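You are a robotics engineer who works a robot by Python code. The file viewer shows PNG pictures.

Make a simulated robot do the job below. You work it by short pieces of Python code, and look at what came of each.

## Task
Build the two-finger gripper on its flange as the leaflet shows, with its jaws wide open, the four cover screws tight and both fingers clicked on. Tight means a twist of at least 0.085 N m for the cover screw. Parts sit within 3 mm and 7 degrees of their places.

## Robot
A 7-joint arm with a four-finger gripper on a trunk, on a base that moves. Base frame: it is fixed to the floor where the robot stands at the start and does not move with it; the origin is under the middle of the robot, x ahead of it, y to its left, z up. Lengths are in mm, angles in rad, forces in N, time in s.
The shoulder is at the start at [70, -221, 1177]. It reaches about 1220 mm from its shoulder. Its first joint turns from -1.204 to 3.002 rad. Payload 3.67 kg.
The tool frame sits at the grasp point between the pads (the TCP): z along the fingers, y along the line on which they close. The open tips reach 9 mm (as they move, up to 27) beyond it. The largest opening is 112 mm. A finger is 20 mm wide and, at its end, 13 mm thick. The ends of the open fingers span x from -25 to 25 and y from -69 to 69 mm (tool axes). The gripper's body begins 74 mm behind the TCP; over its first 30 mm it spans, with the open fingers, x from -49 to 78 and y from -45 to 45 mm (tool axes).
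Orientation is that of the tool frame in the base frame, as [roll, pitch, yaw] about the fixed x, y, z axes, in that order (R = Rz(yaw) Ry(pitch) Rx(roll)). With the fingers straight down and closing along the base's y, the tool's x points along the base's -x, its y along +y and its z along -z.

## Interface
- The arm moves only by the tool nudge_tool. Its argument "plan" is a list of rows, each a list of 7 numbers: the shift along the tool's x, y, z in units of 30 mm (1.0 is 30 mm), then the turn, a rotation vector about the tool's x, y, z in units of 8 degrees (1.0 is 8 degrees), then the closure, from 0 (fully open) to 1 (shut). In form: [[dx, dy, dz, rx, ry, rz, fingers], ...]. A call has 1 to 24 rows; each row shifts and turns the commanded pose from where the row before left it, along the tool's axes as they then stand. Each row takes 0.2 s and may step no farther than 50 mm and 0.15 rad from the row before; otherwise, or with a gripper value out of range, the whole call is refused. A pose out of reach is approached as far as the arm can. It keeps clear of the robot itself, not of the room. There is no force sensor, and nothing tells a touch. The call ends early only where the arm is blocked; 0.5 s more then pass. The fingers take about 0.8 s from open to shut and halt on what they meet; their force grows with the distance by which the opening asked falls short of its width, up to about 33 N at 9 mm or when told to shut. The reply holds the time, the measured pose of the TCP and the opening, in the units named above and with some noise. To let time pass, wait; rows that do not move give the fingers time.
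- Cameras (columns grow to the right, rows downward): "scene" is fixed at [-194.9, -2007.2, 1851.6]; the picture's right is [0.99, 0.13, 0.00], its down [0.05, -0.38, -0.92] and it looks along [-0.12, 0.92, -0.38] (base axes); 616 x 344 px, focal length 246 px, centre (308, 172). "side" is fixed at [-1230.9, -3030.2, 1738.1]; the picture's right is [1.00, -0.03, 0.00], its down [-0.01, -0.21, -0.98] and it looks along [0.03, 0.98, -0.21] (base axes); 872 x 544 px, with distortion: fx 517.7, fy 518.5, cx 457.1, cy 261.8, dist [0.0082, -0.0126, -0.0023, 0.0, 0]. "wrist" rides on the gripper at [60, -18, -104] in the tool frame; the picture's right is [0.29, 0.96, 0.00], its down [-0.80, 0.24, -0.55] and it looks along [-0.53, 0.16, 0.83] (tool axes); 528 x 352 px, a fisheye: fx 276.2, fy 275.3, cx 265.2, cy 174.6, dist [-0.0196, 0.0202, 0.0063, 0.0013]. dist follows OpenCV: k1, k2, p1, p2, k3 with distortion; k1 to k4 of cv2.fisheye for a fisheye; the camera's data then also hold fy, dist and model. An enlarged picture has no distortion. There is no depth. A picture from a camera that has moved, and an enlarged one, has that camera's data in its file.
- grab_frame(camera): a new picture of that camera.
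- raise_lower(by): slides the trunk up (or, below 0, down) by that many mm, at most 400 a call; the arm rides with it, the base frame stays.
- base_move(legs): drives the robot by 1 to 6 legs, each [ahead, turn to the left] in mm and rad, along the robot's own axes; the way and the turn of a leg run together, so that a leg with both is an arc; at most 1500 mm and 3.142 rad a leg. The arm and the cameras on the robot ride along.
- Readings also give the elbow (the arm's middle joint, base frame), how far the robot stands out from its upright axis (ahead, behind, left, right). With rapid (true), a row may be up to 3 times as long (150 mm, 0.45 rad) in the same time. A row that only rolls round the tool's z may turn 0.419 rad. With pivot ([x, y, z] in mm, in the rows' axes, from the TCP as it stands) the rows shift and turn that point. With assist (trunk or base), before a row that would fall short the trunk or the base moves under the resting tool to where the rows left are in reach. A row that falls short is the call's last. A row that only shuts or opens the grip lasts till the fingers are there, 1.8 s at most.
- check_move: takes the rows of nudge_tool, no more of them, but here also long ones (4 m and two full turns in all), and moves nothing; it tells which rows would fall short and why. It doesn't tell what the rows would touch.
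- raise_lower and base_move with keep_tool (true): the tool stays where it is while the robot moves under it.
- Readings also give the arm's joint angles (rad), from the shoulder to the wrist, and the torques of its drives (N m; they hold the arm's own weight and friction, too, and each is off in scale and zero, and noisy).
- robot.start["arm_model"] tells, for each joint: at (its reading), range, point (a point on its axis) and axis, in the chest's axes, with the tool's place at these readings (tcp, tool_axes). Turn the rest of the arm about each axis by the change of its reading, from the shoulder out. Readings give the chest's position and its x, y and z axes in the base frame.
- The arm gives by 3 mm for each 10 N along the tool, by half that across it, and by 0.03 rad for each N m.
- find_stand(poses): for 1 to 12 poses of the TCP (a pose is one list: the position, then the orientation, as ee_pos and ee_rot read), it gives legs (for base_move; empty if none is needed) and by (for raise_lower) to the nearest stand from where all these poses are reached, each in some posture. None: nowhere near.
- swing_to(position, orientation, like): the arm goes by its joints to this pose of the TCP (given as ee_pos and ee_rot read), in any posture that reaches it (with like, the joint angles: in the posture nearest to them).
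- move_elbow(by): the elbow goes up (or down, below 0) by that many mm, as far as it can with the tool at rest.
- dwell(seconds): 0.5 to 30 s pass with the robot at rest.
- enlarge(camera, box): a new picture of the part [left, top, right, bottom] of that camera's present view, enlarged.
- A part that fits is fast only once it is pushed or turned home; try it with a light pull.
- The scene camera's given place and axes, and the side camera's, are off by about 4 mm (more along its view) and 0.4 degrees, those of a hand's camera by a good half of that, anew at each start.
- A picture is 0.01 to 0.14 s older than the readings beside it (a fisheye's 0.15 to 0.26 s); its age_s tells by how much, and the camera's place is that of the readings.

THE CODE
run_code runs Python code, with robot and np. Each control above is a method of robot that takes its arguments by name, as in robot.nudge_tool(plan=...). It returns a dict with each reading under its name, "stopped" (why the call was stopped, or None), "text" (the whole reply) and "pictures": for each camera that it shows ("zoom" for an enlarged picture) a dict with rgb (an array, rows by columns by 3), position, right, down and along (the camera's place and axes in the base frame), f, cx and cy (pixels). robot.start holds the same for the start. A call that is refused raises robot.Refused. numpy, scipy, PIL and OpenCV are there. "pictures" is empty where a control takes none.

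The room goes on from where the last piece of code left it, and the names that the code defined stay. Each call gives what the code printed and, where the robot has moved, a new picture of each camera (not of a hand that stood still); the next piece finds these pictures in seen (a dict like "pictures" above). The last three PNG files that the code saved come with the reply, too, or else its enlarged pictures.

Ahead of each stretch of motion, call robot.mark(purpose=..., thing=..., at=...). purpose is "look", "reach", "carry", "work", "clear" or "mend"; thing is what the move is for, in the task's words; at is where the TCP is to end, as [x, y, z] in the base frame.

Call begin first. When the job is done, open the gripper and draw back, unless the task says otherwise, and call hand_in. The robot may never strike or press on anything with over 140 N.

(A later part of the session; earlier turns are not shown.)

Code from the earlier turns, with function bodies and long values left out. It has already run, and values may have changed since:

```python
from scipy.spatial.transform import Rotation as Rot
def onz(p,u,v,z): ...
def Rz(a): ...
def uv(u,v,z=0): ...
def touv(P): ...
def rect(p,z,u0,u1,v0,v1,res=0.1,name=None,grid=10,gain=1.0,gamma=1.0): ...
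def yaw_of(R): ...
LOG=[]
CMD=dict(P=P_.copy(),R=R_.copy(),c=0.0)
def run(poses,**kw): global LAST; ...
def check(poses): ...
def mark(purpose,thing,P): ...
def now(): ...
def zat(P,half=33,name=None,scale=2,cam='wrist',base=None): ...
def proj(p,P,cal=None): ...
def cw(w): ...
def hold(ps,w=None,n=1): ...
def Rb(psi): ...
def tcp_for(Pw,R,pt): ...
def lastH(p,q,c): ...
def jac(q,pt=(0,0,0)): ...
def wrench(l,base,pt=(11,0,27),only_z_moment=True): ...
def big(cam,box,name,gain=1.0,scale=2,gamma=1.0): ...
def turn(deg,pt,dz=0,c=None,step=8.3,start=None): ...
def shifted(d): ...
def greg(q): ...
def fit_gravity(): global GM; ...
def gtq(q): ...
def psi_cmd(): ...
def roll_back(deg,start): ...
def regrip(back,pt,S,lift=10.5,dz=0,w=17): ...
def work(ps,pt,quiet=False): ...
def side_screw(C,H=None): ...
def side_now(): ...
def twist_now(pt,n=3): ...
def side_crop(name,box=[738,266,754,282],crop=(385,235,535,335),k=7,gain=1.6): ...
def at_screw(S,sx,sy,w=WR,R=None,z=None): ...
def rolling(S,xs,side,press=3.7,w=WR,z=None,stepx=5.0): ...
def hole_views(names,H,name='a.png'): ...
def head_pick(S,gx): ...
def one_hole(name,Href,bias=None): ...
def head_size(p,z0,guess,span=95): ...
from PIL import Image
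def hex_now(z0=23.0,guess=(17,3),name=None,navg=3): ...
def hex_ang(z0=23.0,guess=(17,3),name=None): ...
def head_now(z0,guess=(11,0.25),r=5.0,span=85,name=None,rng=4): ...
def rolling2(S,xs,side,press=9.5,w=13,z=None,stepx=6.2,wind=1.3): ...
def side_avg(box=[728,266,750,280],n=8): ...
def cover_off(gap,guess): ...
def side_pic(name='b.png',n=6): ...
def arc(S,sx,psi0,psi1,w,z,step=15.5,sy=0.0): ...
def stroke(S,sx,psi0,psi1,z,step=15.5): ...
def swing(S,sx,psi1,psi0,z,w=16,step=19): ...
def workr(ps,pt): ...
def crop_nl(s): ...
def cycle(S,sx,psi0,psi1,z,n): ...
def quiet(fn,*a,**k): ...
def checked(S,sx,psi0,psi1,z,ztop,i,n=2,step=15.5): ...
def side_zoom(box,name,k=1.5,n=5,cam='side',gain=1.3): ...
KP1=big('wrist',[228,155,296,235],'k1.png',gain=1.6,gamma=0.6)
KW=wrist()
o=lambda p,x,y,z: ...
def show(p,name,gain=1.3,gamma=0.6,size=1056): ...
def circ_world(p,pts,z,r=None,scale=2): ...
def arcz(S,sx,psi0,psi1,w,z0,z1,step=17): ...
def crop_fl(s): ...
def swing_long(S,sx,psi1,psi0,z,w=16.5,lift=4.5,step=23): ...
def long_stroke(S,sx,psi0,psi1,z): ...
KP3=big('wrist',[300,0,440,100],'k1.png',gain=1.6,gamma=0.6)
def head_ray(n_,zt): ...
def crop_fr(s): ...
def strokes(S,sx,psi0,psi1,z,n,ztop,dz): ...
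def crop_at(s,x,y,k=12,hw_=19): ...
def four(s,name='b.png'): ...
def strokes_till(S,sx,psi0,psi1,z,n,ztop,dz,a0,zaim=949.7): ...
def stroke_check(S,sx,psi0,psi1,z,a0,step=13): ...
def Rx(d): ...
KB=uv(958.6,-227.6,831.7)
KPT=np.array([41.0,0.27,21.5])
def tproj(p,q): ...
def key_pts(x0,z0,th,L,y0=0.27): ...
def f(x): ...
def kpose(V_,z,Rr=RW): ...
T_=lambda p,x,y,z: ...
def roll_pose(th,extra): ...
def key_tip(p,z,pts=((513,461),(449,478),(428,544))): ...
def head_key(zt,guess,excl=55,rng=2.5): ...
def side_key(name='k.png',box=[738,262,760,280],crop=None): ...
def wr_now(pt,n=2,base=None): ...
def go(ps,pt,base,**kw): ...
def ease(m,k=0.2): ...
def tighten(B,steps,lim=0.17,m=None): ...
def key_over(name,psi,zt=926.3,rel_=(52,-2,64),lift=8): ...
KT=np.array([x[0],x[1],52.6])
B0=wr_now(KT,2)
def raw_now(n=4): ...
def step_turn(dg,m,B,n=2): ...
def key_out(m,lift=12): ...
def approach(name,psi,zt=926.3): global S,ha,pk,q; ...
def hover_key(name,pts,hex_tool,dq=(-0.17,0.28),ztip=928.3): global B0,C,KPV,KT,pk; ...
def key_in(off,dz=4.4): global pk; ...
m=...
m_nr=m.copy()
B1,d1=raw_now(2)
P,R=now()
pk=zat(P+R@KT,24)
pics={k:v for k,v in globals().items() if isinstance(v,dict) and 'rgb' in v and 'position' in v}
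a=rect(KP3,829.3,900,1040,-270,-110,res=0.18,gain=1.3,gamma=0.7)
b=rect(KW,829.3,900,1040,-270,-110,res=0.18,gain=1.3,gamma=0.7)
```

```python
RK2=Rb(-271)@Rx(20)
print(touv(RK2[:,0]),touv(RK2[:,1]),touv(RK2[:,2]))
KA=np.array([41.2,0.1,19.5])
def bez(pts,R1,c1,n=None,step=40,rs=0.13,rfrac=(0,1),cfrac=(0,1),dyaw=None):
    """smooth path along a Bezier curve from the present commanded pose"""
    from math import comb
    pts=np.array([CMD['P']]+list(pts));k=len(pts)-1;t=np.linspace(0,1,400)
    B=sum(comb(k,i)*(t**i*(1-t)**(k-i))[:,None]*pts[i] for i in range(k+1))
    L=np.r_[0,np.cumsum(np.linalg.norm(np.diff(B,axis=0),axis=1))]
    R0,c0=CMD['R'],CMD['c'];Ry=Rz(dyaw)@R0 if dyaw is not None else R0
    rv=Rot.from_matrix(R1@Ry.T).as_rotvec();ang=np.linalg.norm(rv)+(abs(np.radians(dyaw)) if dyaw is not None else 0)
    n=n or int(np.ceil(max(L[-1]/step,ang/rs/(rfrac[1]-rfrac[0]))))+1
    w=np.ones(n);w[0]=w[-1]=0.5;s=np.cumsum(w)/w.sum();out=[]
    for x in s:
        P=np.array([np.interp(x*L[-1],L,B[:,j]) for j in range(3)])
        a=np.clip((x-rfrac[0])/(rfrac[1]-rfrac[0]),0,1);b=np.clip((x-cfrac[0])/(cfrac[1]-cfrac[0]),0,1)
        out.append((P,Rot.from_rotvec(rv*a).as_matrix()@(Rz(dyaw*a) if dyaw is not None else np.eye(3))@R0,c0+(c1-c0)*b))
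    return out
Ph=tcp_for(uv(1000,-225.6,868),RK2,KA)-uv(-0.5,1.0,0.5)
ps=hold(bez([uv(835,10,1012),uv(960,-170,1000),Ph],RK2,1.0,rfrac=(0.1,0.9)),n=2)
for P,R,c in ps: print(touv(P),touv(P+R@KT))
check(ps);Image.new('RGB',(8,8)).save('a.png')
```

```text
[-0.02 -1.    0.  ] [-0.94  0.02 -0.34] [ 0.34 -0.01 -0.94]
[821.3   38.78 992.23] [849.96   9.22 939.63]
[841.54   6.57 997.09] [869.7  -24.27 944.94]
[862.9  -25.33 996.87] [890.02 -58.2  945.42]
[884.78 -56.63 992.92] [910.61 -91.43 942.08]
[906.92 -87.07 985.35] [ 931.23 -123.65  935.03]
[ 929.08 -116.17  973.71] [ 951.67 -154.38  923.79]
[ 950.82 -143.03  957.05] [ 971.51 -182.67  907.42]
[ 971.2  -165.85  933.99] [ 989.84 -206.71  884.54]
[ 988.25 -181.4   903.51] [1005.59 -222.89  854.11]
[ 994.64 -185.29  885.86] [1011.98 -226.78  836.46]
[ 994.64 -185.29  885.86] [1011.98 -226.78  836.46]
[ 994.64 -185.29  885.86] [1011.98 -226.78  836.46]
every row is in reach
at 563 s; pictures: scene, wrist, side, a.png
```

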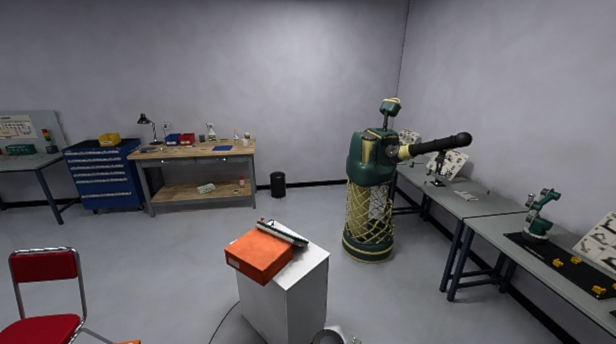

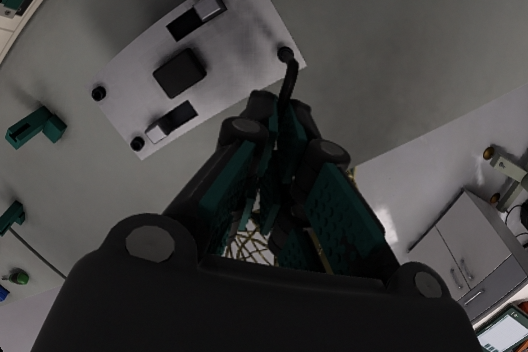

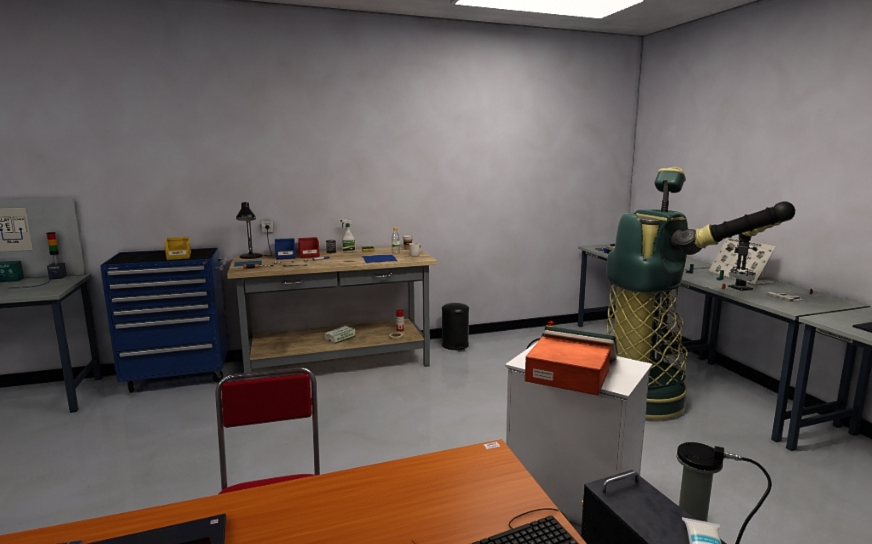

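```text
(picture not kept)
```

```python
mark('carry','hex key back to its rest',Ph)
quiet(run,ps)
P,R=now();print(touv(P+R@KA),touv(P+R@KT))
pk=zat(P+R@np.array([41,0,45]),60);show(pk,'a.png')
rect(pk,829.3,960,1030,-260,-190,res=0.09,name='b.png',gain=1.3,gamma=0.7)
side_zoom([772,274,812,299],'c.png')
```

```text
t 566.4 cam-tcp [ 993.64 -182.38  887.08] yaw 107.11 err [-1.    2.91  1.22] rot err(deg) [0.21 0.17 0.11] ee-cam [ 0.03  0.31 -0.58] w 4.6 stopped None
[ 999.52 -223.61  868.55] [1010.92 -223.65  837.47]
at 566 s; pictures: scene, wrist, side, a.png, b.png, c.png
```

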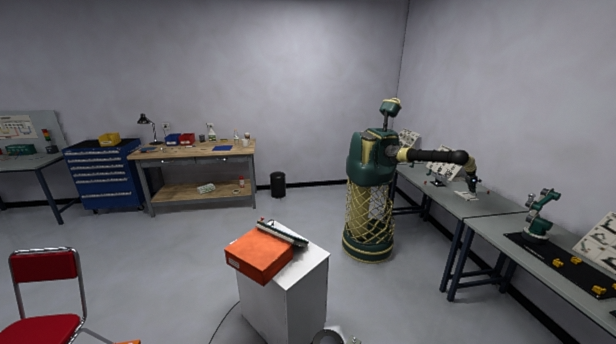

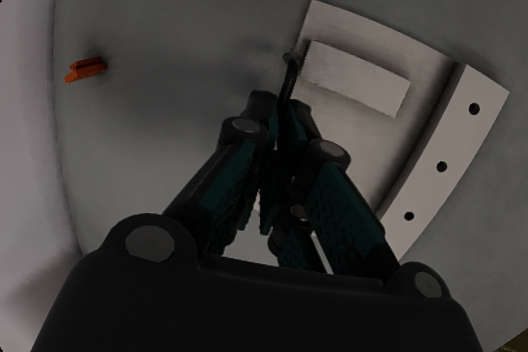

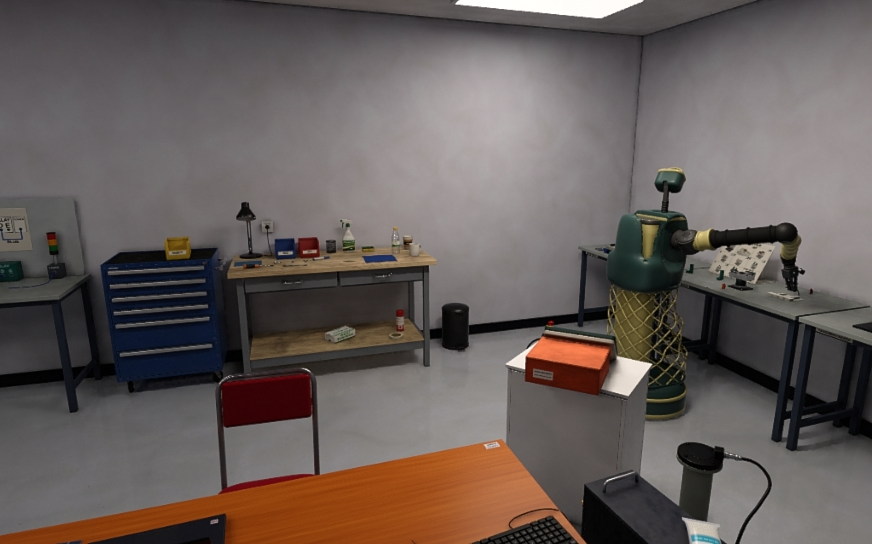

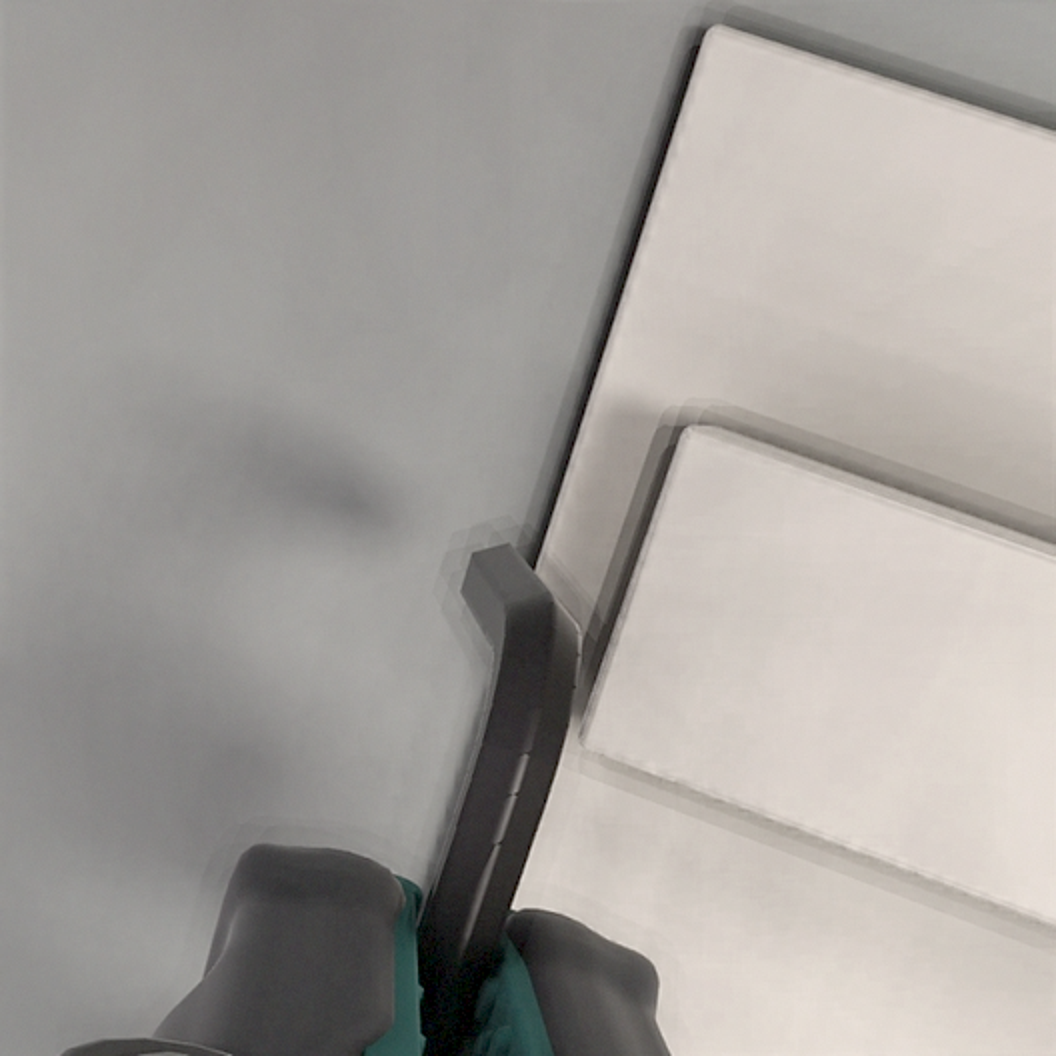

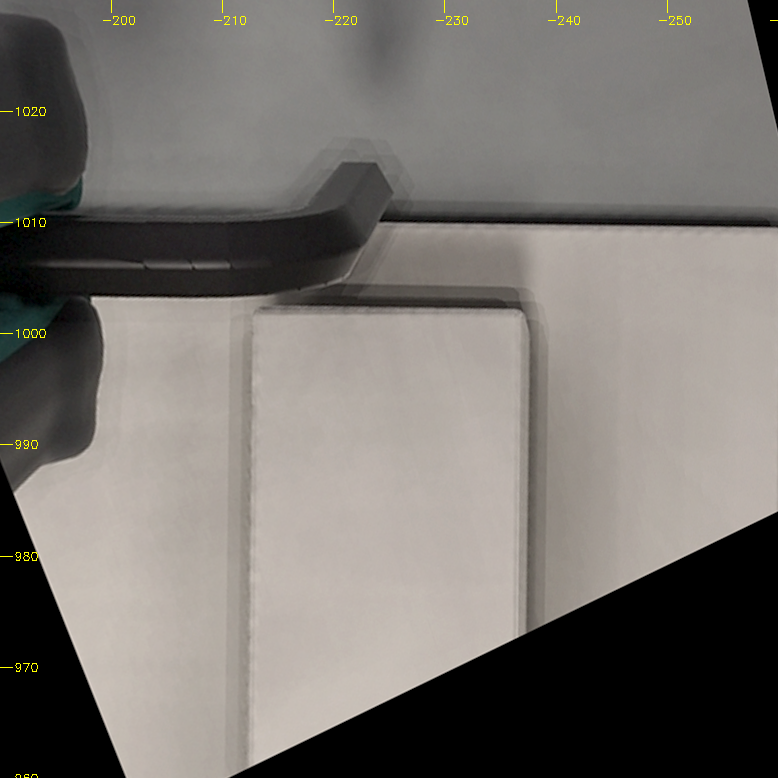

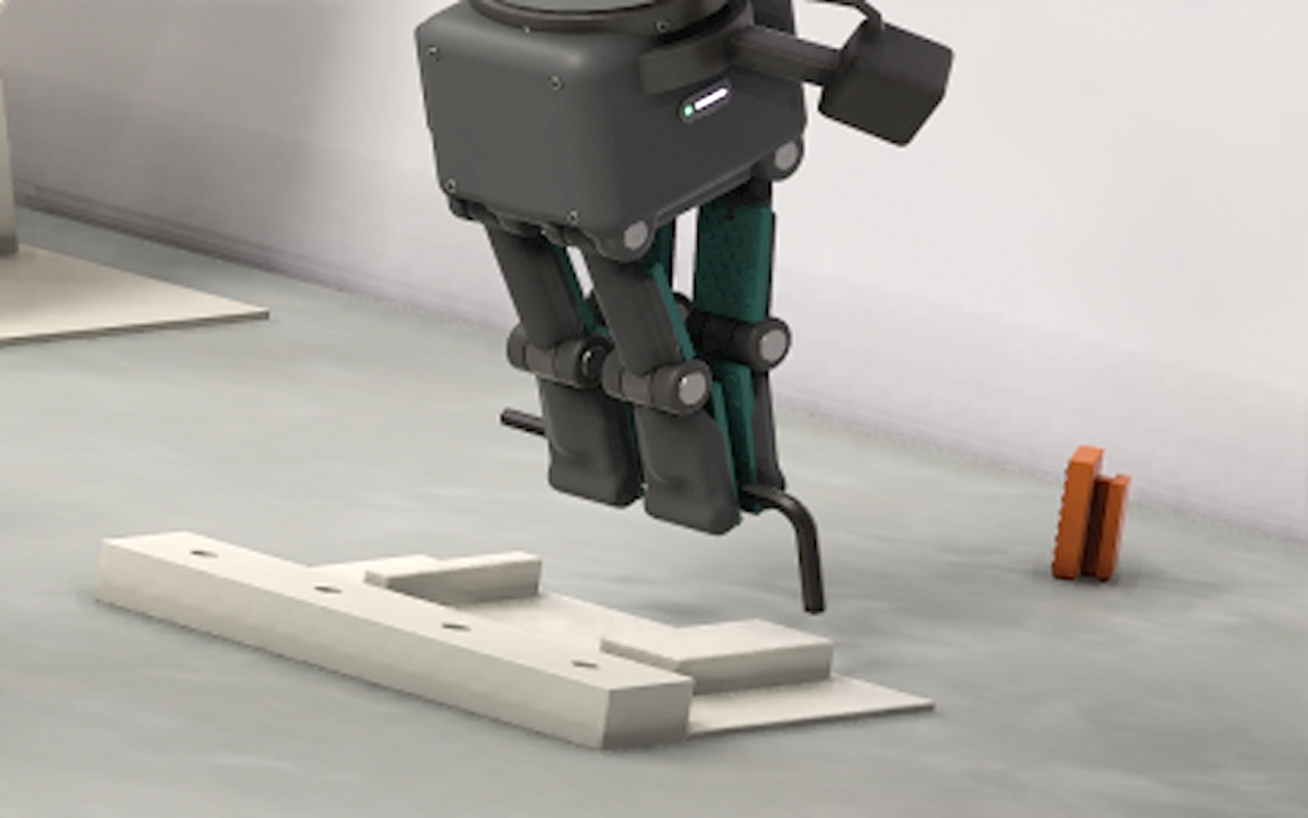

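```python
Pm,Rm=now();A0=touv(Pm+Rm@KA);C0=CMD['P'].copy()
def Apose(u,z,c=1.0,v=-224.0): return (C0+uv(u-A0[0],v-A0[1],z-A0[2]),CMD['R'],c)
ps=[Apose(998.5,861),Apose(997,856)]
for th,s_ in ((24,26.5),(32,26),(40,25.5),(48,25),(56,24.5),(64,24),(70,23.5),(75,23)):
    t=np.radians(th);ps.append(Apose(1002.2-s_*np.sin(t)+2.5*np.cos(t),829.3+s_*np.cos(t)+2.5*np.sin(t)))
for P_,R_,c in ps: print(touv(P_-C0)+A0)
mark('work','hex key: roll it flat over the rest\'s edge',ps[-1][0])
quiet(run,hold(ps,n=2))
P,R=now();print(touv(P+R@KA))
pk=zat(P+R@np.array([41,-10,35]),60);show(pk,'a.png')
side_zoom([776,280,806,299],'c.png')
```

```text
[ 998.5 -224.   861. ]
[ 997. -224.  856.]
[ 993.71 -224.    854.53]
[ 990.54 -224.    852.67]
[ 987.72 -224.    850.44]
[ 985.29 -224.    847.89]
[ 983.29 -224.    845.07]
[ 981.72 -224.    842.07]
[ 980.97 -224.    839.69]
[ 980.63 -224.    837.67]
t 568.9 cam-tcp [ 973.75 -182.81  855.72] yaw 107.11 err [-2.    2.86  0.74] rot err(deg) [0.05 0.15 0.11] ee-cam [-0.25  0.15  0.48] w 5.7 stopped None
[ 979.64 -224.09  837.31]
at 569 s; pictures: scene, wrist, side, a.png, c.png
```

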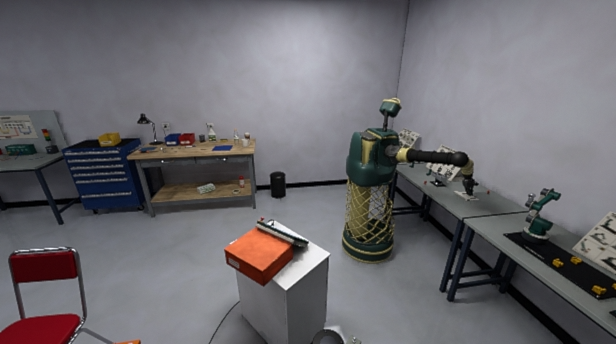

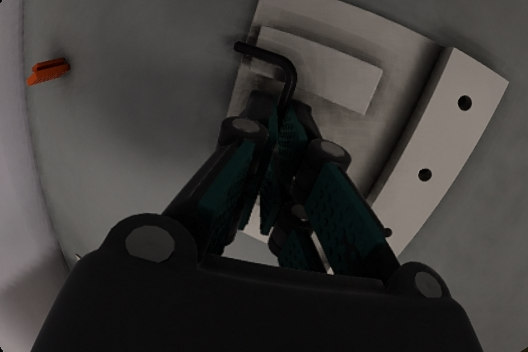

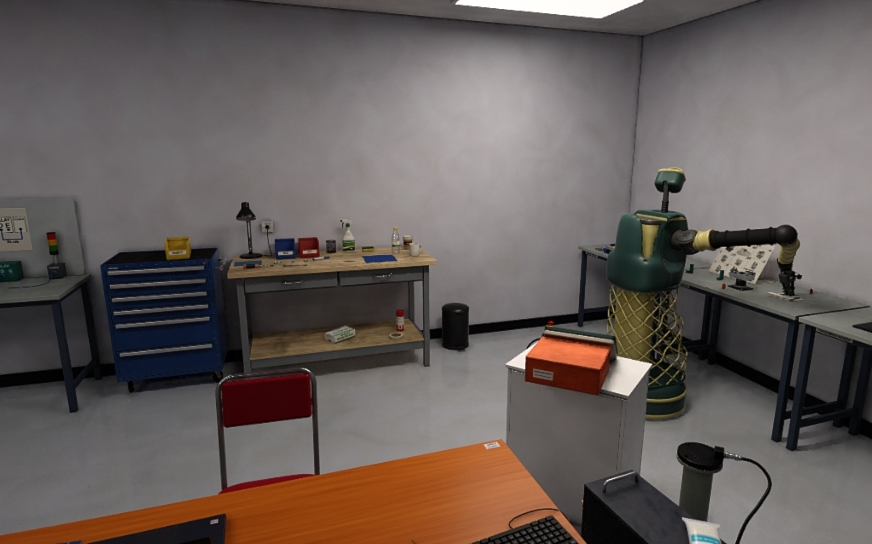

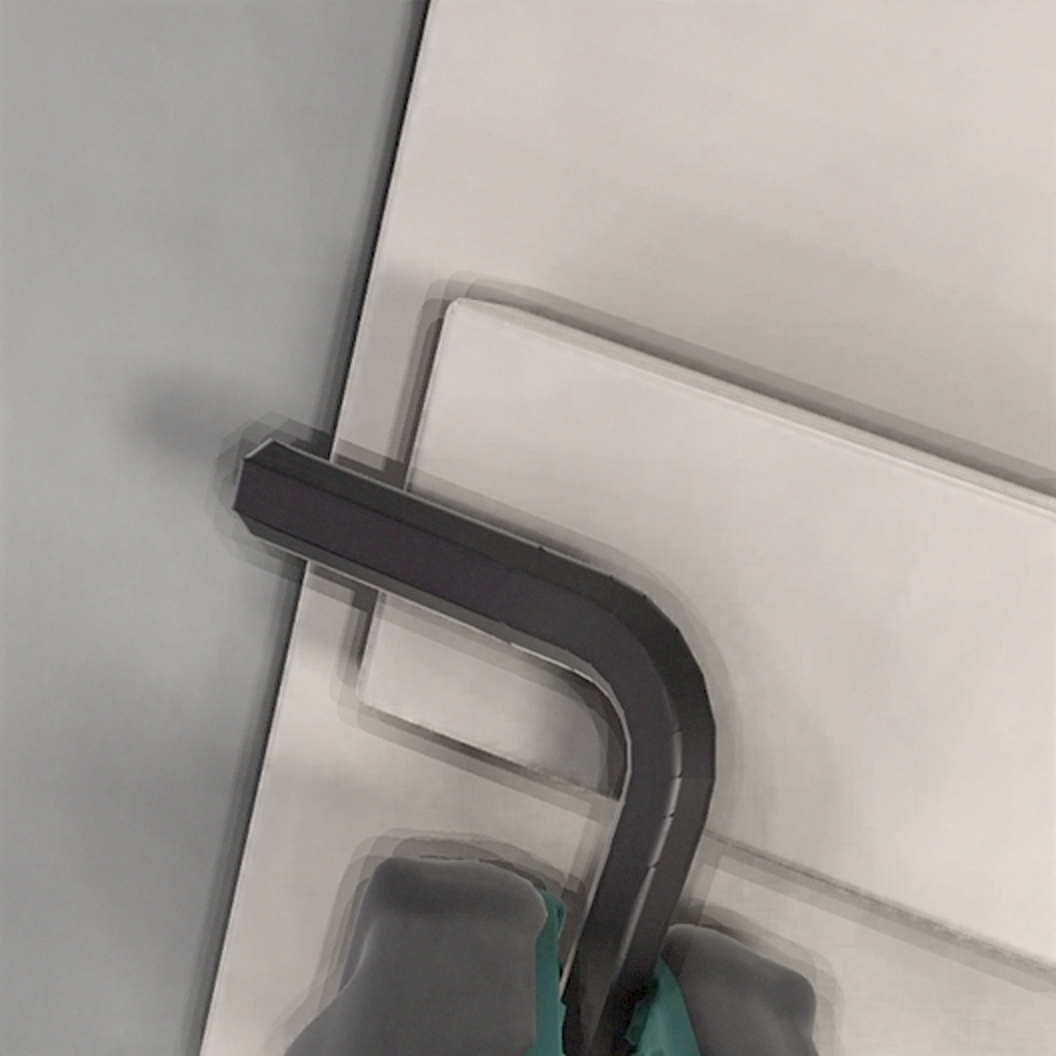

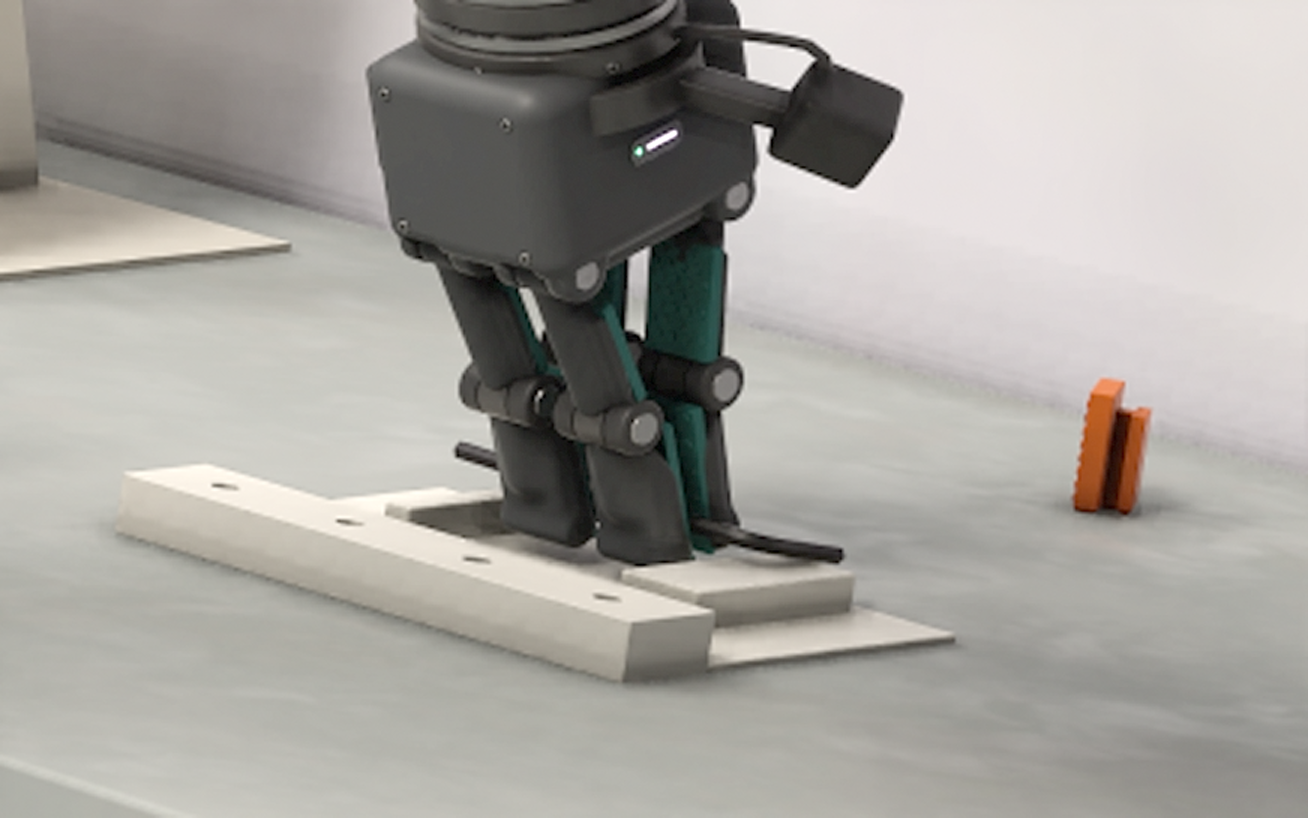

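```python
sz=side_zoom([776,280,806,299],'c.png',k=1.5)
k=1.5
off=np.array([854,577])/k-proj(sz,uv(1002.2,-237.5,829.3));print('offset',off)
def sp_(Pw): return (proj(sz,Pw)+off)*k
P,R=now()
print('block near corner',sp_(uv(941.2,-237.5,829.3)),'small block',sp_(uv(941.2,-145,829.3)),sp_(uv(1002.2,-138,829.3)))
for nm,pt in (('tail',(-54,0.1,19.5)),('tail up',(-54,0.1,14.5)),('x25',(25,0.1,19.5)),('x25 low',(25,0.1,24.5)),('bend',(41,0.1,19.5)),('tip',(41,-28.6,36)),('fingertip',(25,2.5,28.5)),('fingertip',(-25,15,28.5))):
    print(nm,sp_(P+R@np.array(pt)).round(0),touv(P+R@np.array(pt)))
im=Image.open('c.png').crop((380,380,960,660)).resize((1740,840),Image.BICUBIC);im.save('c.png')
```

```text
offset [20.17 40.72]
block near corner [695.83 597.1 ] small block [397.   512.98] [530.78 487.77]
tail [452. 459.] [ 981.11 -128.91  837.39]
tail up [450. 444.] [ 979.42 -128.88  842.09]
x25 [703. 530.] [ 979.89 -207.9   837.32]
x25 low [705. 545.] [ 981.59 -207.92  832.62]
bend [755. 545.] [ 979.64 -223.89  837.31]
tip [837. 554.] [1012.24 -224.39  831.53]
fingertip [700. 561.] [ 980.69 -207.9   828.04]
fingertip [508. 534.] [ 969.71 -157.72  823.84]
at 569 s; pictures: c.png
```

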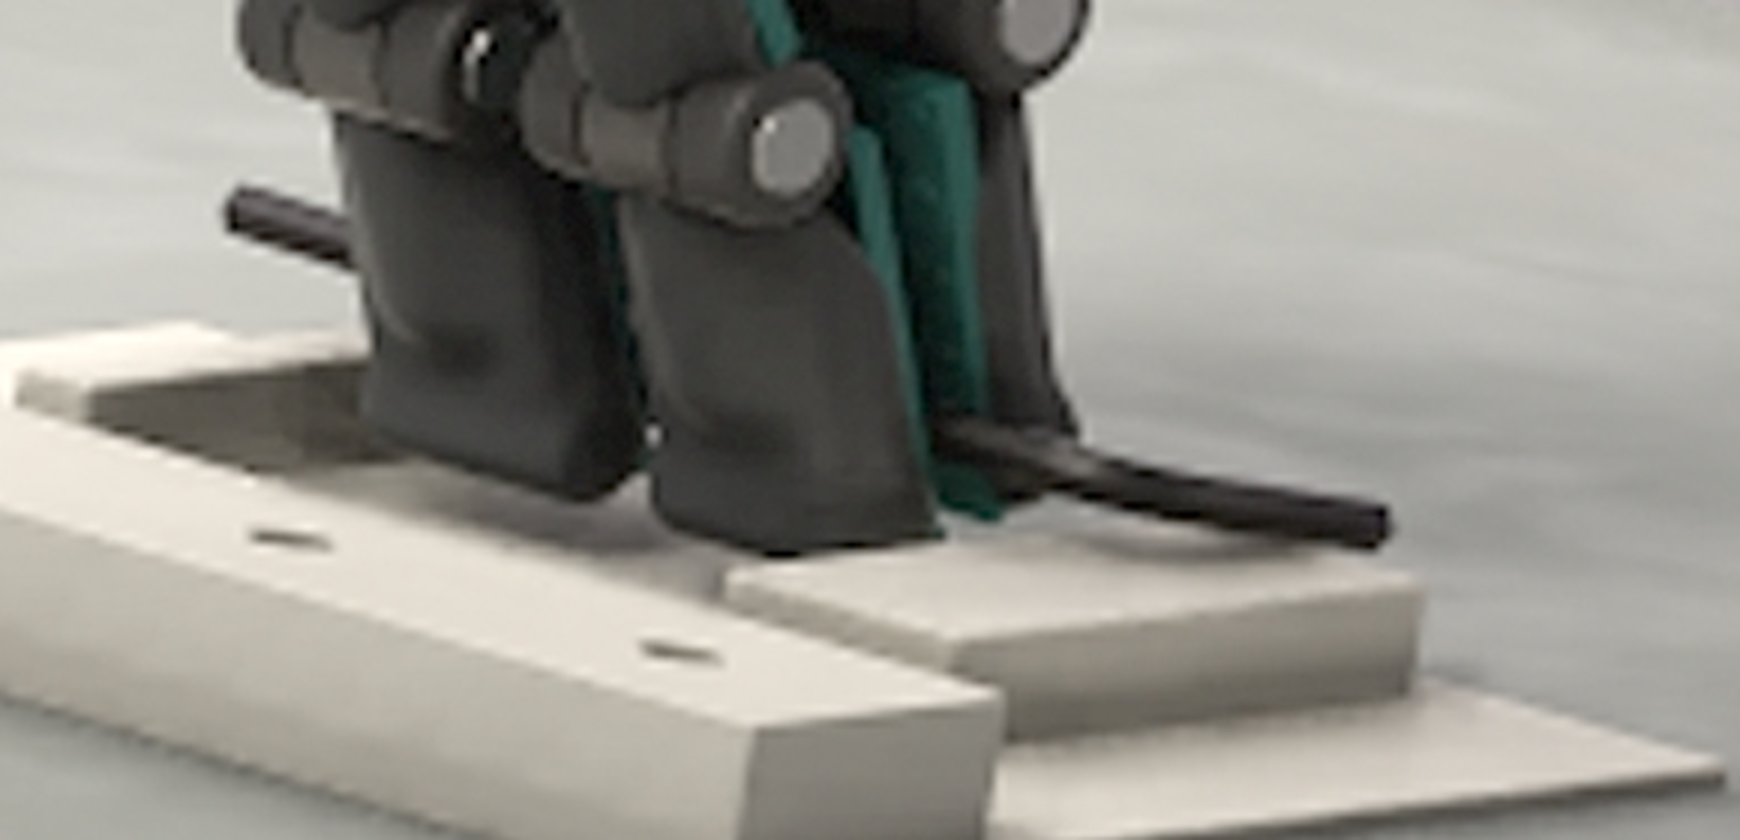

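```python
Pm,Rm=now();A0=touv(Pm+Rm@KA);Ac=CMD['P']+CMD['R']@KA
def Apose(u,z,tilt,c=1.0,v=-224.5):
    R=Rb(-271)@Rx(tilt);return (Ac+uv(u-A0[0],v-A0[1],z-A0[2])-R@KA,R,c)
ps=[Apose(974,837.3,20),Apose(965,837,19),Apose(959,835.8,17.5),Apose(957.5,834.3,16),Apose(957.2,833.3,15)]
mark('carry','hex key onto its rest',ps[-1][0])
quiet(run,hold(ps,n=1))
P,R=now();print(touv(P+R@KA))
side_zoom([776,280,806,299],'c.png');Image.open('c.png').crop((340,380,920,660)).resize((1450,700),Image.BICUBIC).save('c.png')
```

```text
t 570.3 cam-tcp [ 952.83 -183.57  852.76] yaw 106.87 err [-2.11  2.54  1.29] rot err(deg) [ 0.12 -0.28 -0.13] ee-cam [0.02 1.1  0.24] w 5.8 stopped None
[ 957.06 -224.82  833.84]
at 570 s; pictures: scene, wrist, side, c.png
```

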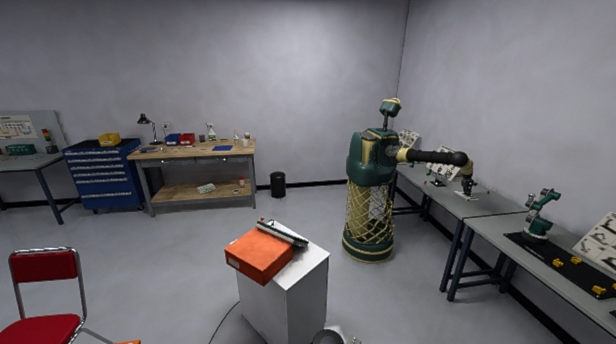

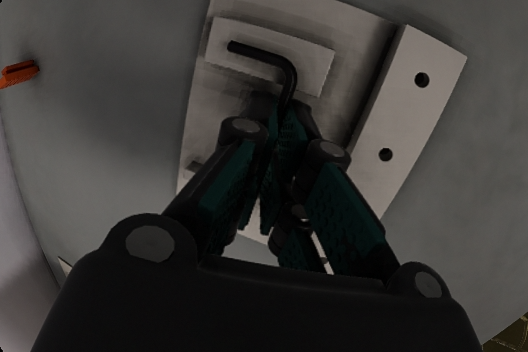

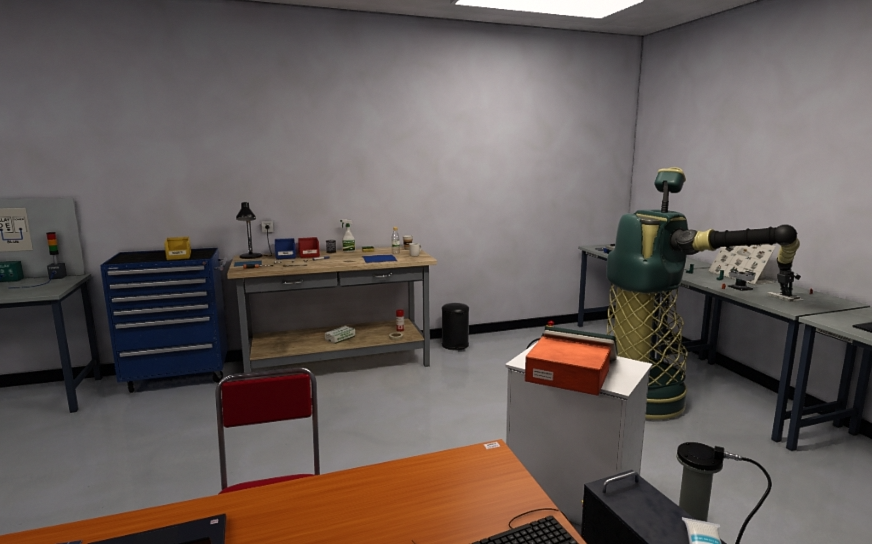

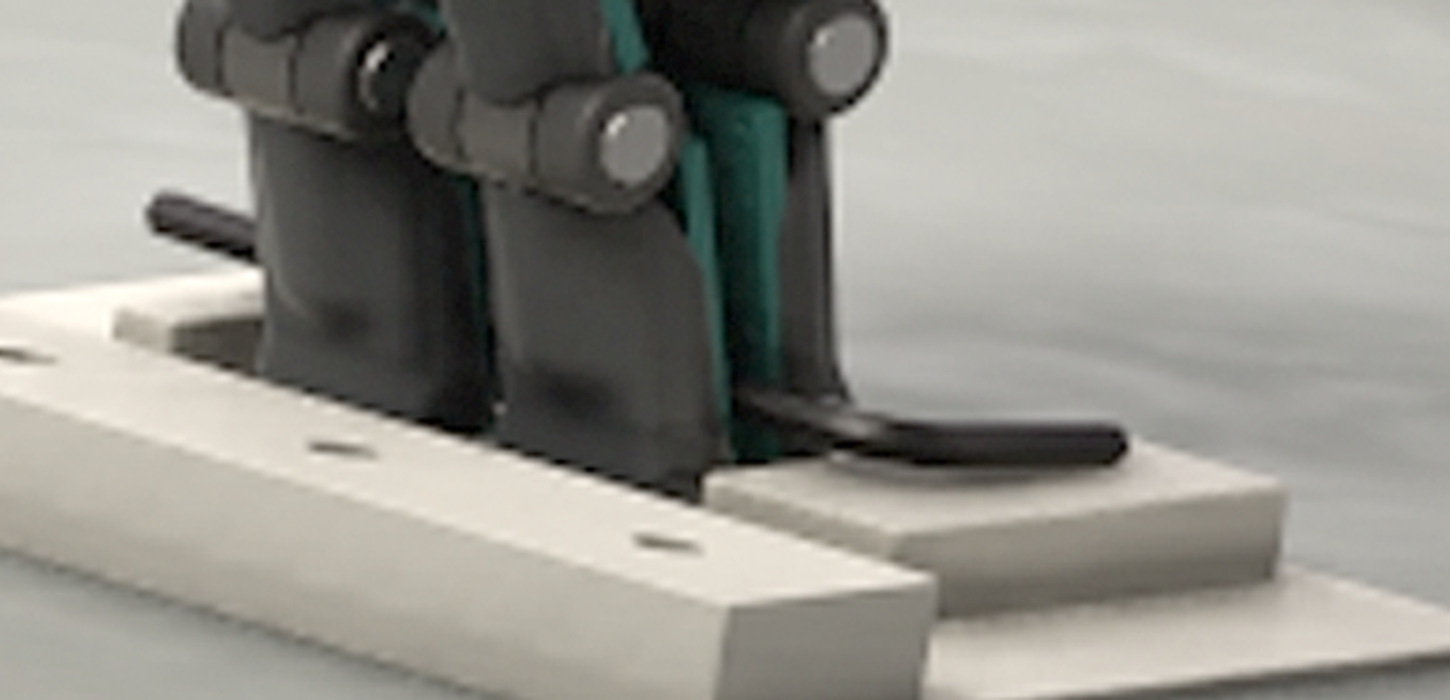

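```python
P0,R0=CMD['P'].copy(),CMD['R'].copy()
mark('clear','hex key on its rest',P0-R0[:,2]*45)
ps=[(P0,R0,cw(13))]*2+[(P0-R0[:,2]*6,R0,cw(13)),(P0-R0[:,2]*22,R0,cw(14)),(P0-R0[:,2]*45,R0,cw(20))]
quiet(run,ps)
side_zoom([776,280,806,299],'c.png')
side_zoom([700,258,740,283],'a.png')
side_zoom([418,160,446,176],'b.png',cam='scene',k=2)
```

```text
t 572.2 cam-tcp [ 942.37 -183.28  895.72] yaw 106.77 err [-0.92  2.63  0.78] rot err(deg) [ 0.28  0.33 -0.22] ee-cam [-0.35 -0.83 -1.52] w 20.2 stopped None
at 572 s; pictures: scene, wrist, side, c.png, a.png, b.png
```

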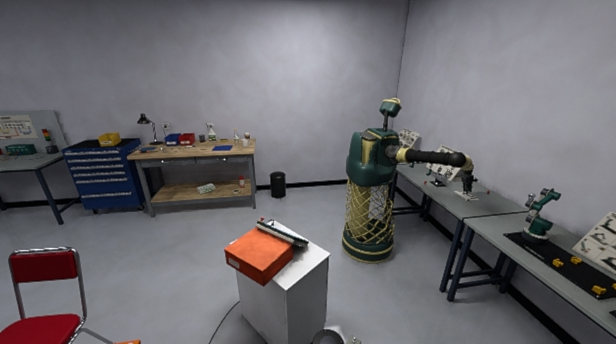

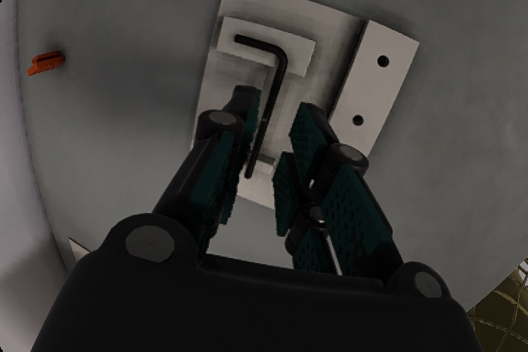

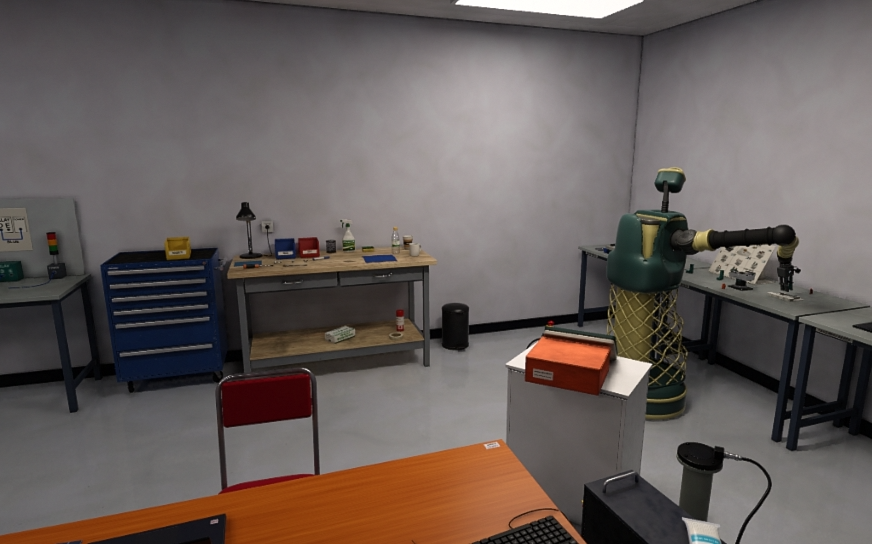

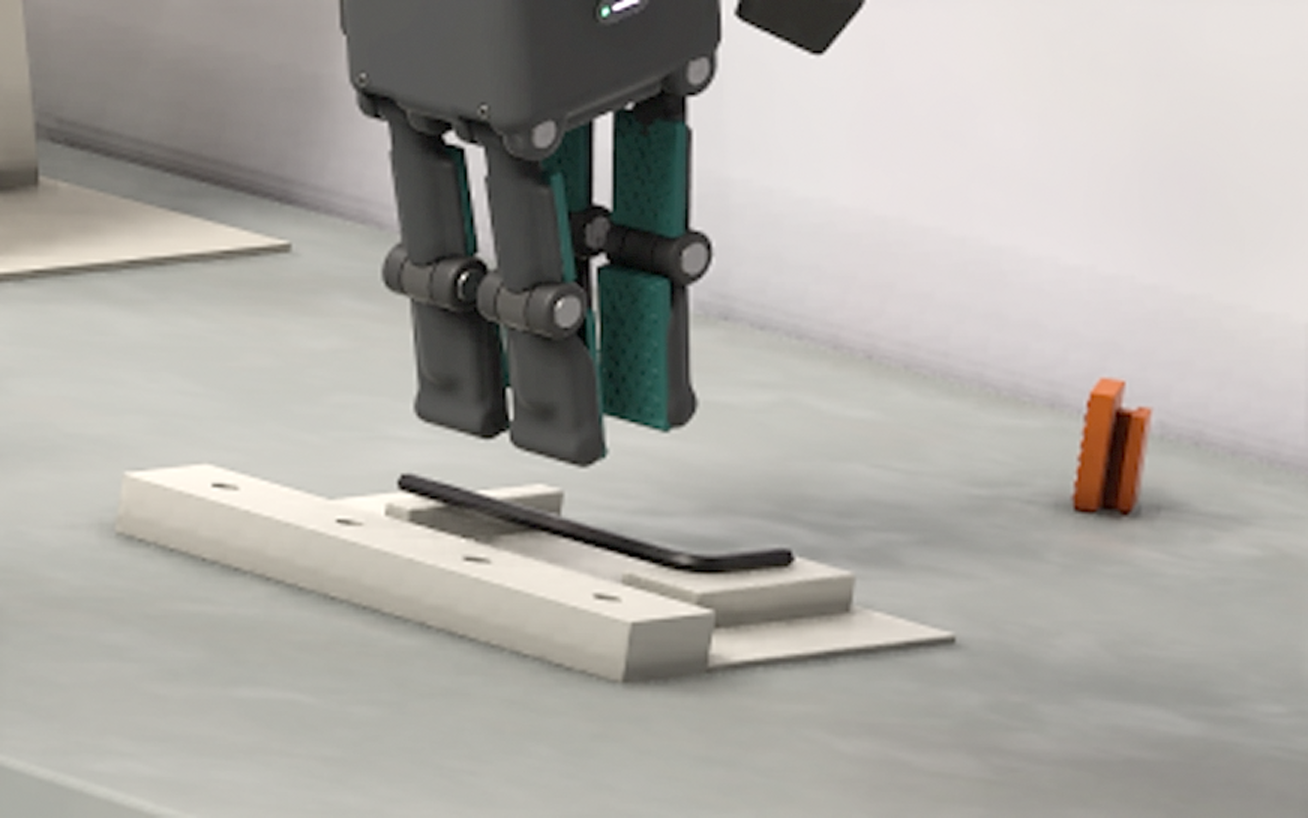

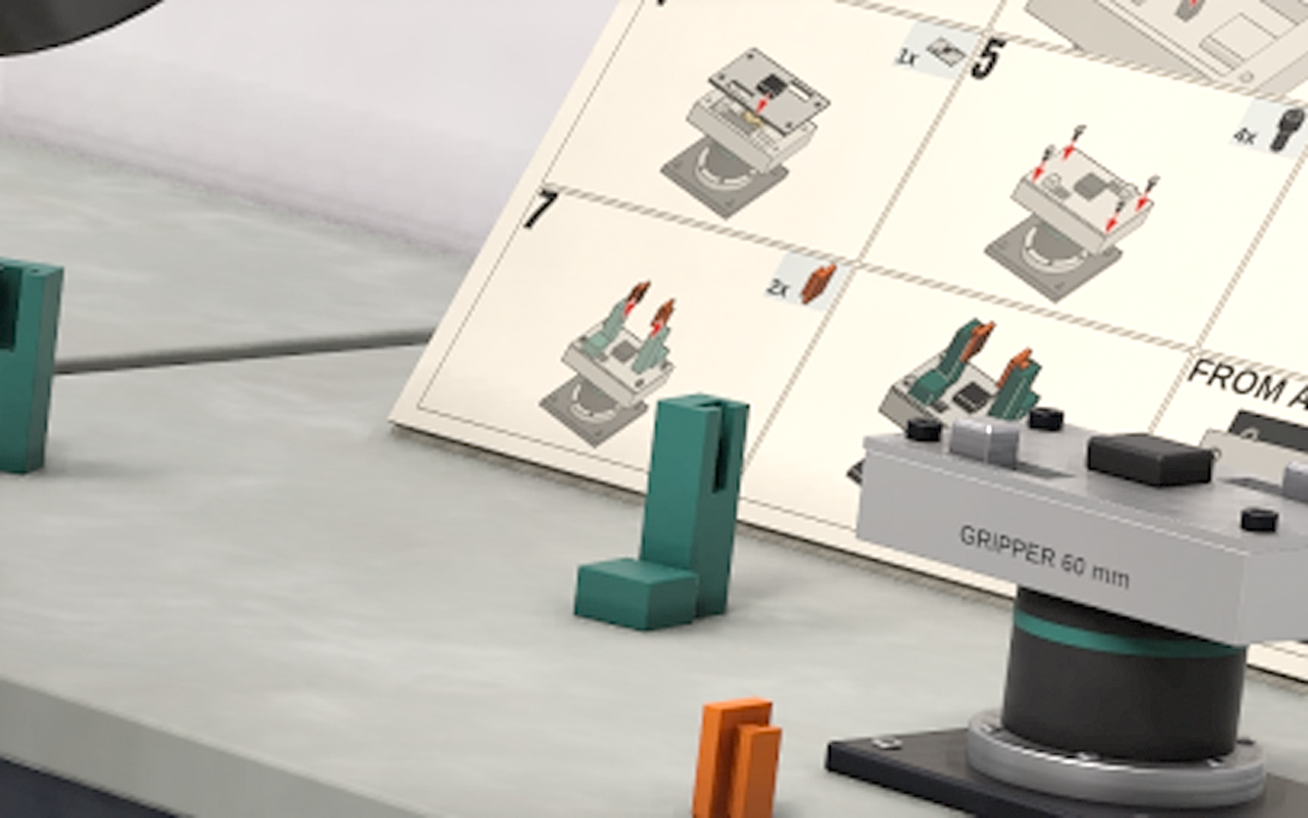

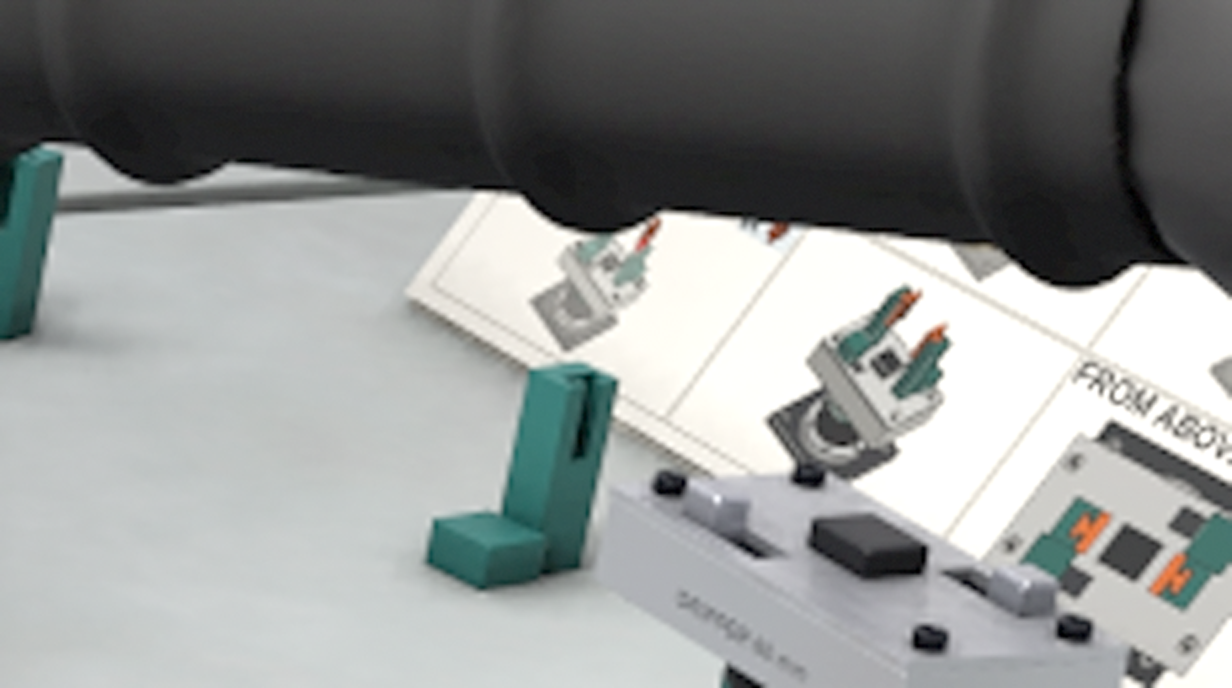

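```python
sz=side_zoom([700,258,740,283],'a.png');k=1.5
refs=[((923,423),uv(841.2,150,926.2)),((1046,412),uv(890.4,149.6,926.2)),((1259,513),uv(840.4,27.6,926.2))]
offs=[np.array(p)/k-proj(sz,P) for p,P in refs];print(offs);off=np.mean(offs,0)
def son(px,z): 
    u=np.array(px)/k-off;return touv(onz(sz,u[0],u[1],z))
for nm,px,z in (('foot bl',(573,613),817.3),('foot bm',(645,629),817.3),('foot br',(693,621),817.3),('up br',(726,612),817.3)): print(nm,son(px,z))
side_zoom([680,258,710,277],'b.png')
sc2=side_zoom([405,158,433,174],'c.png',cam='scene',k=2)
```

```text
[array([16.5, 40.3]), array([15.73, 40.88]), array([15.97, 41.32])]
foot bl [906.93 334.7  817.3 ]
foot bm [911.95 310.34 817.3 ]
foot br [935.07 313.38 817.3 ]
up br [954.8  319.11 817.3 ]
at 572 s; pictures: a.png, b.png, c.png
```

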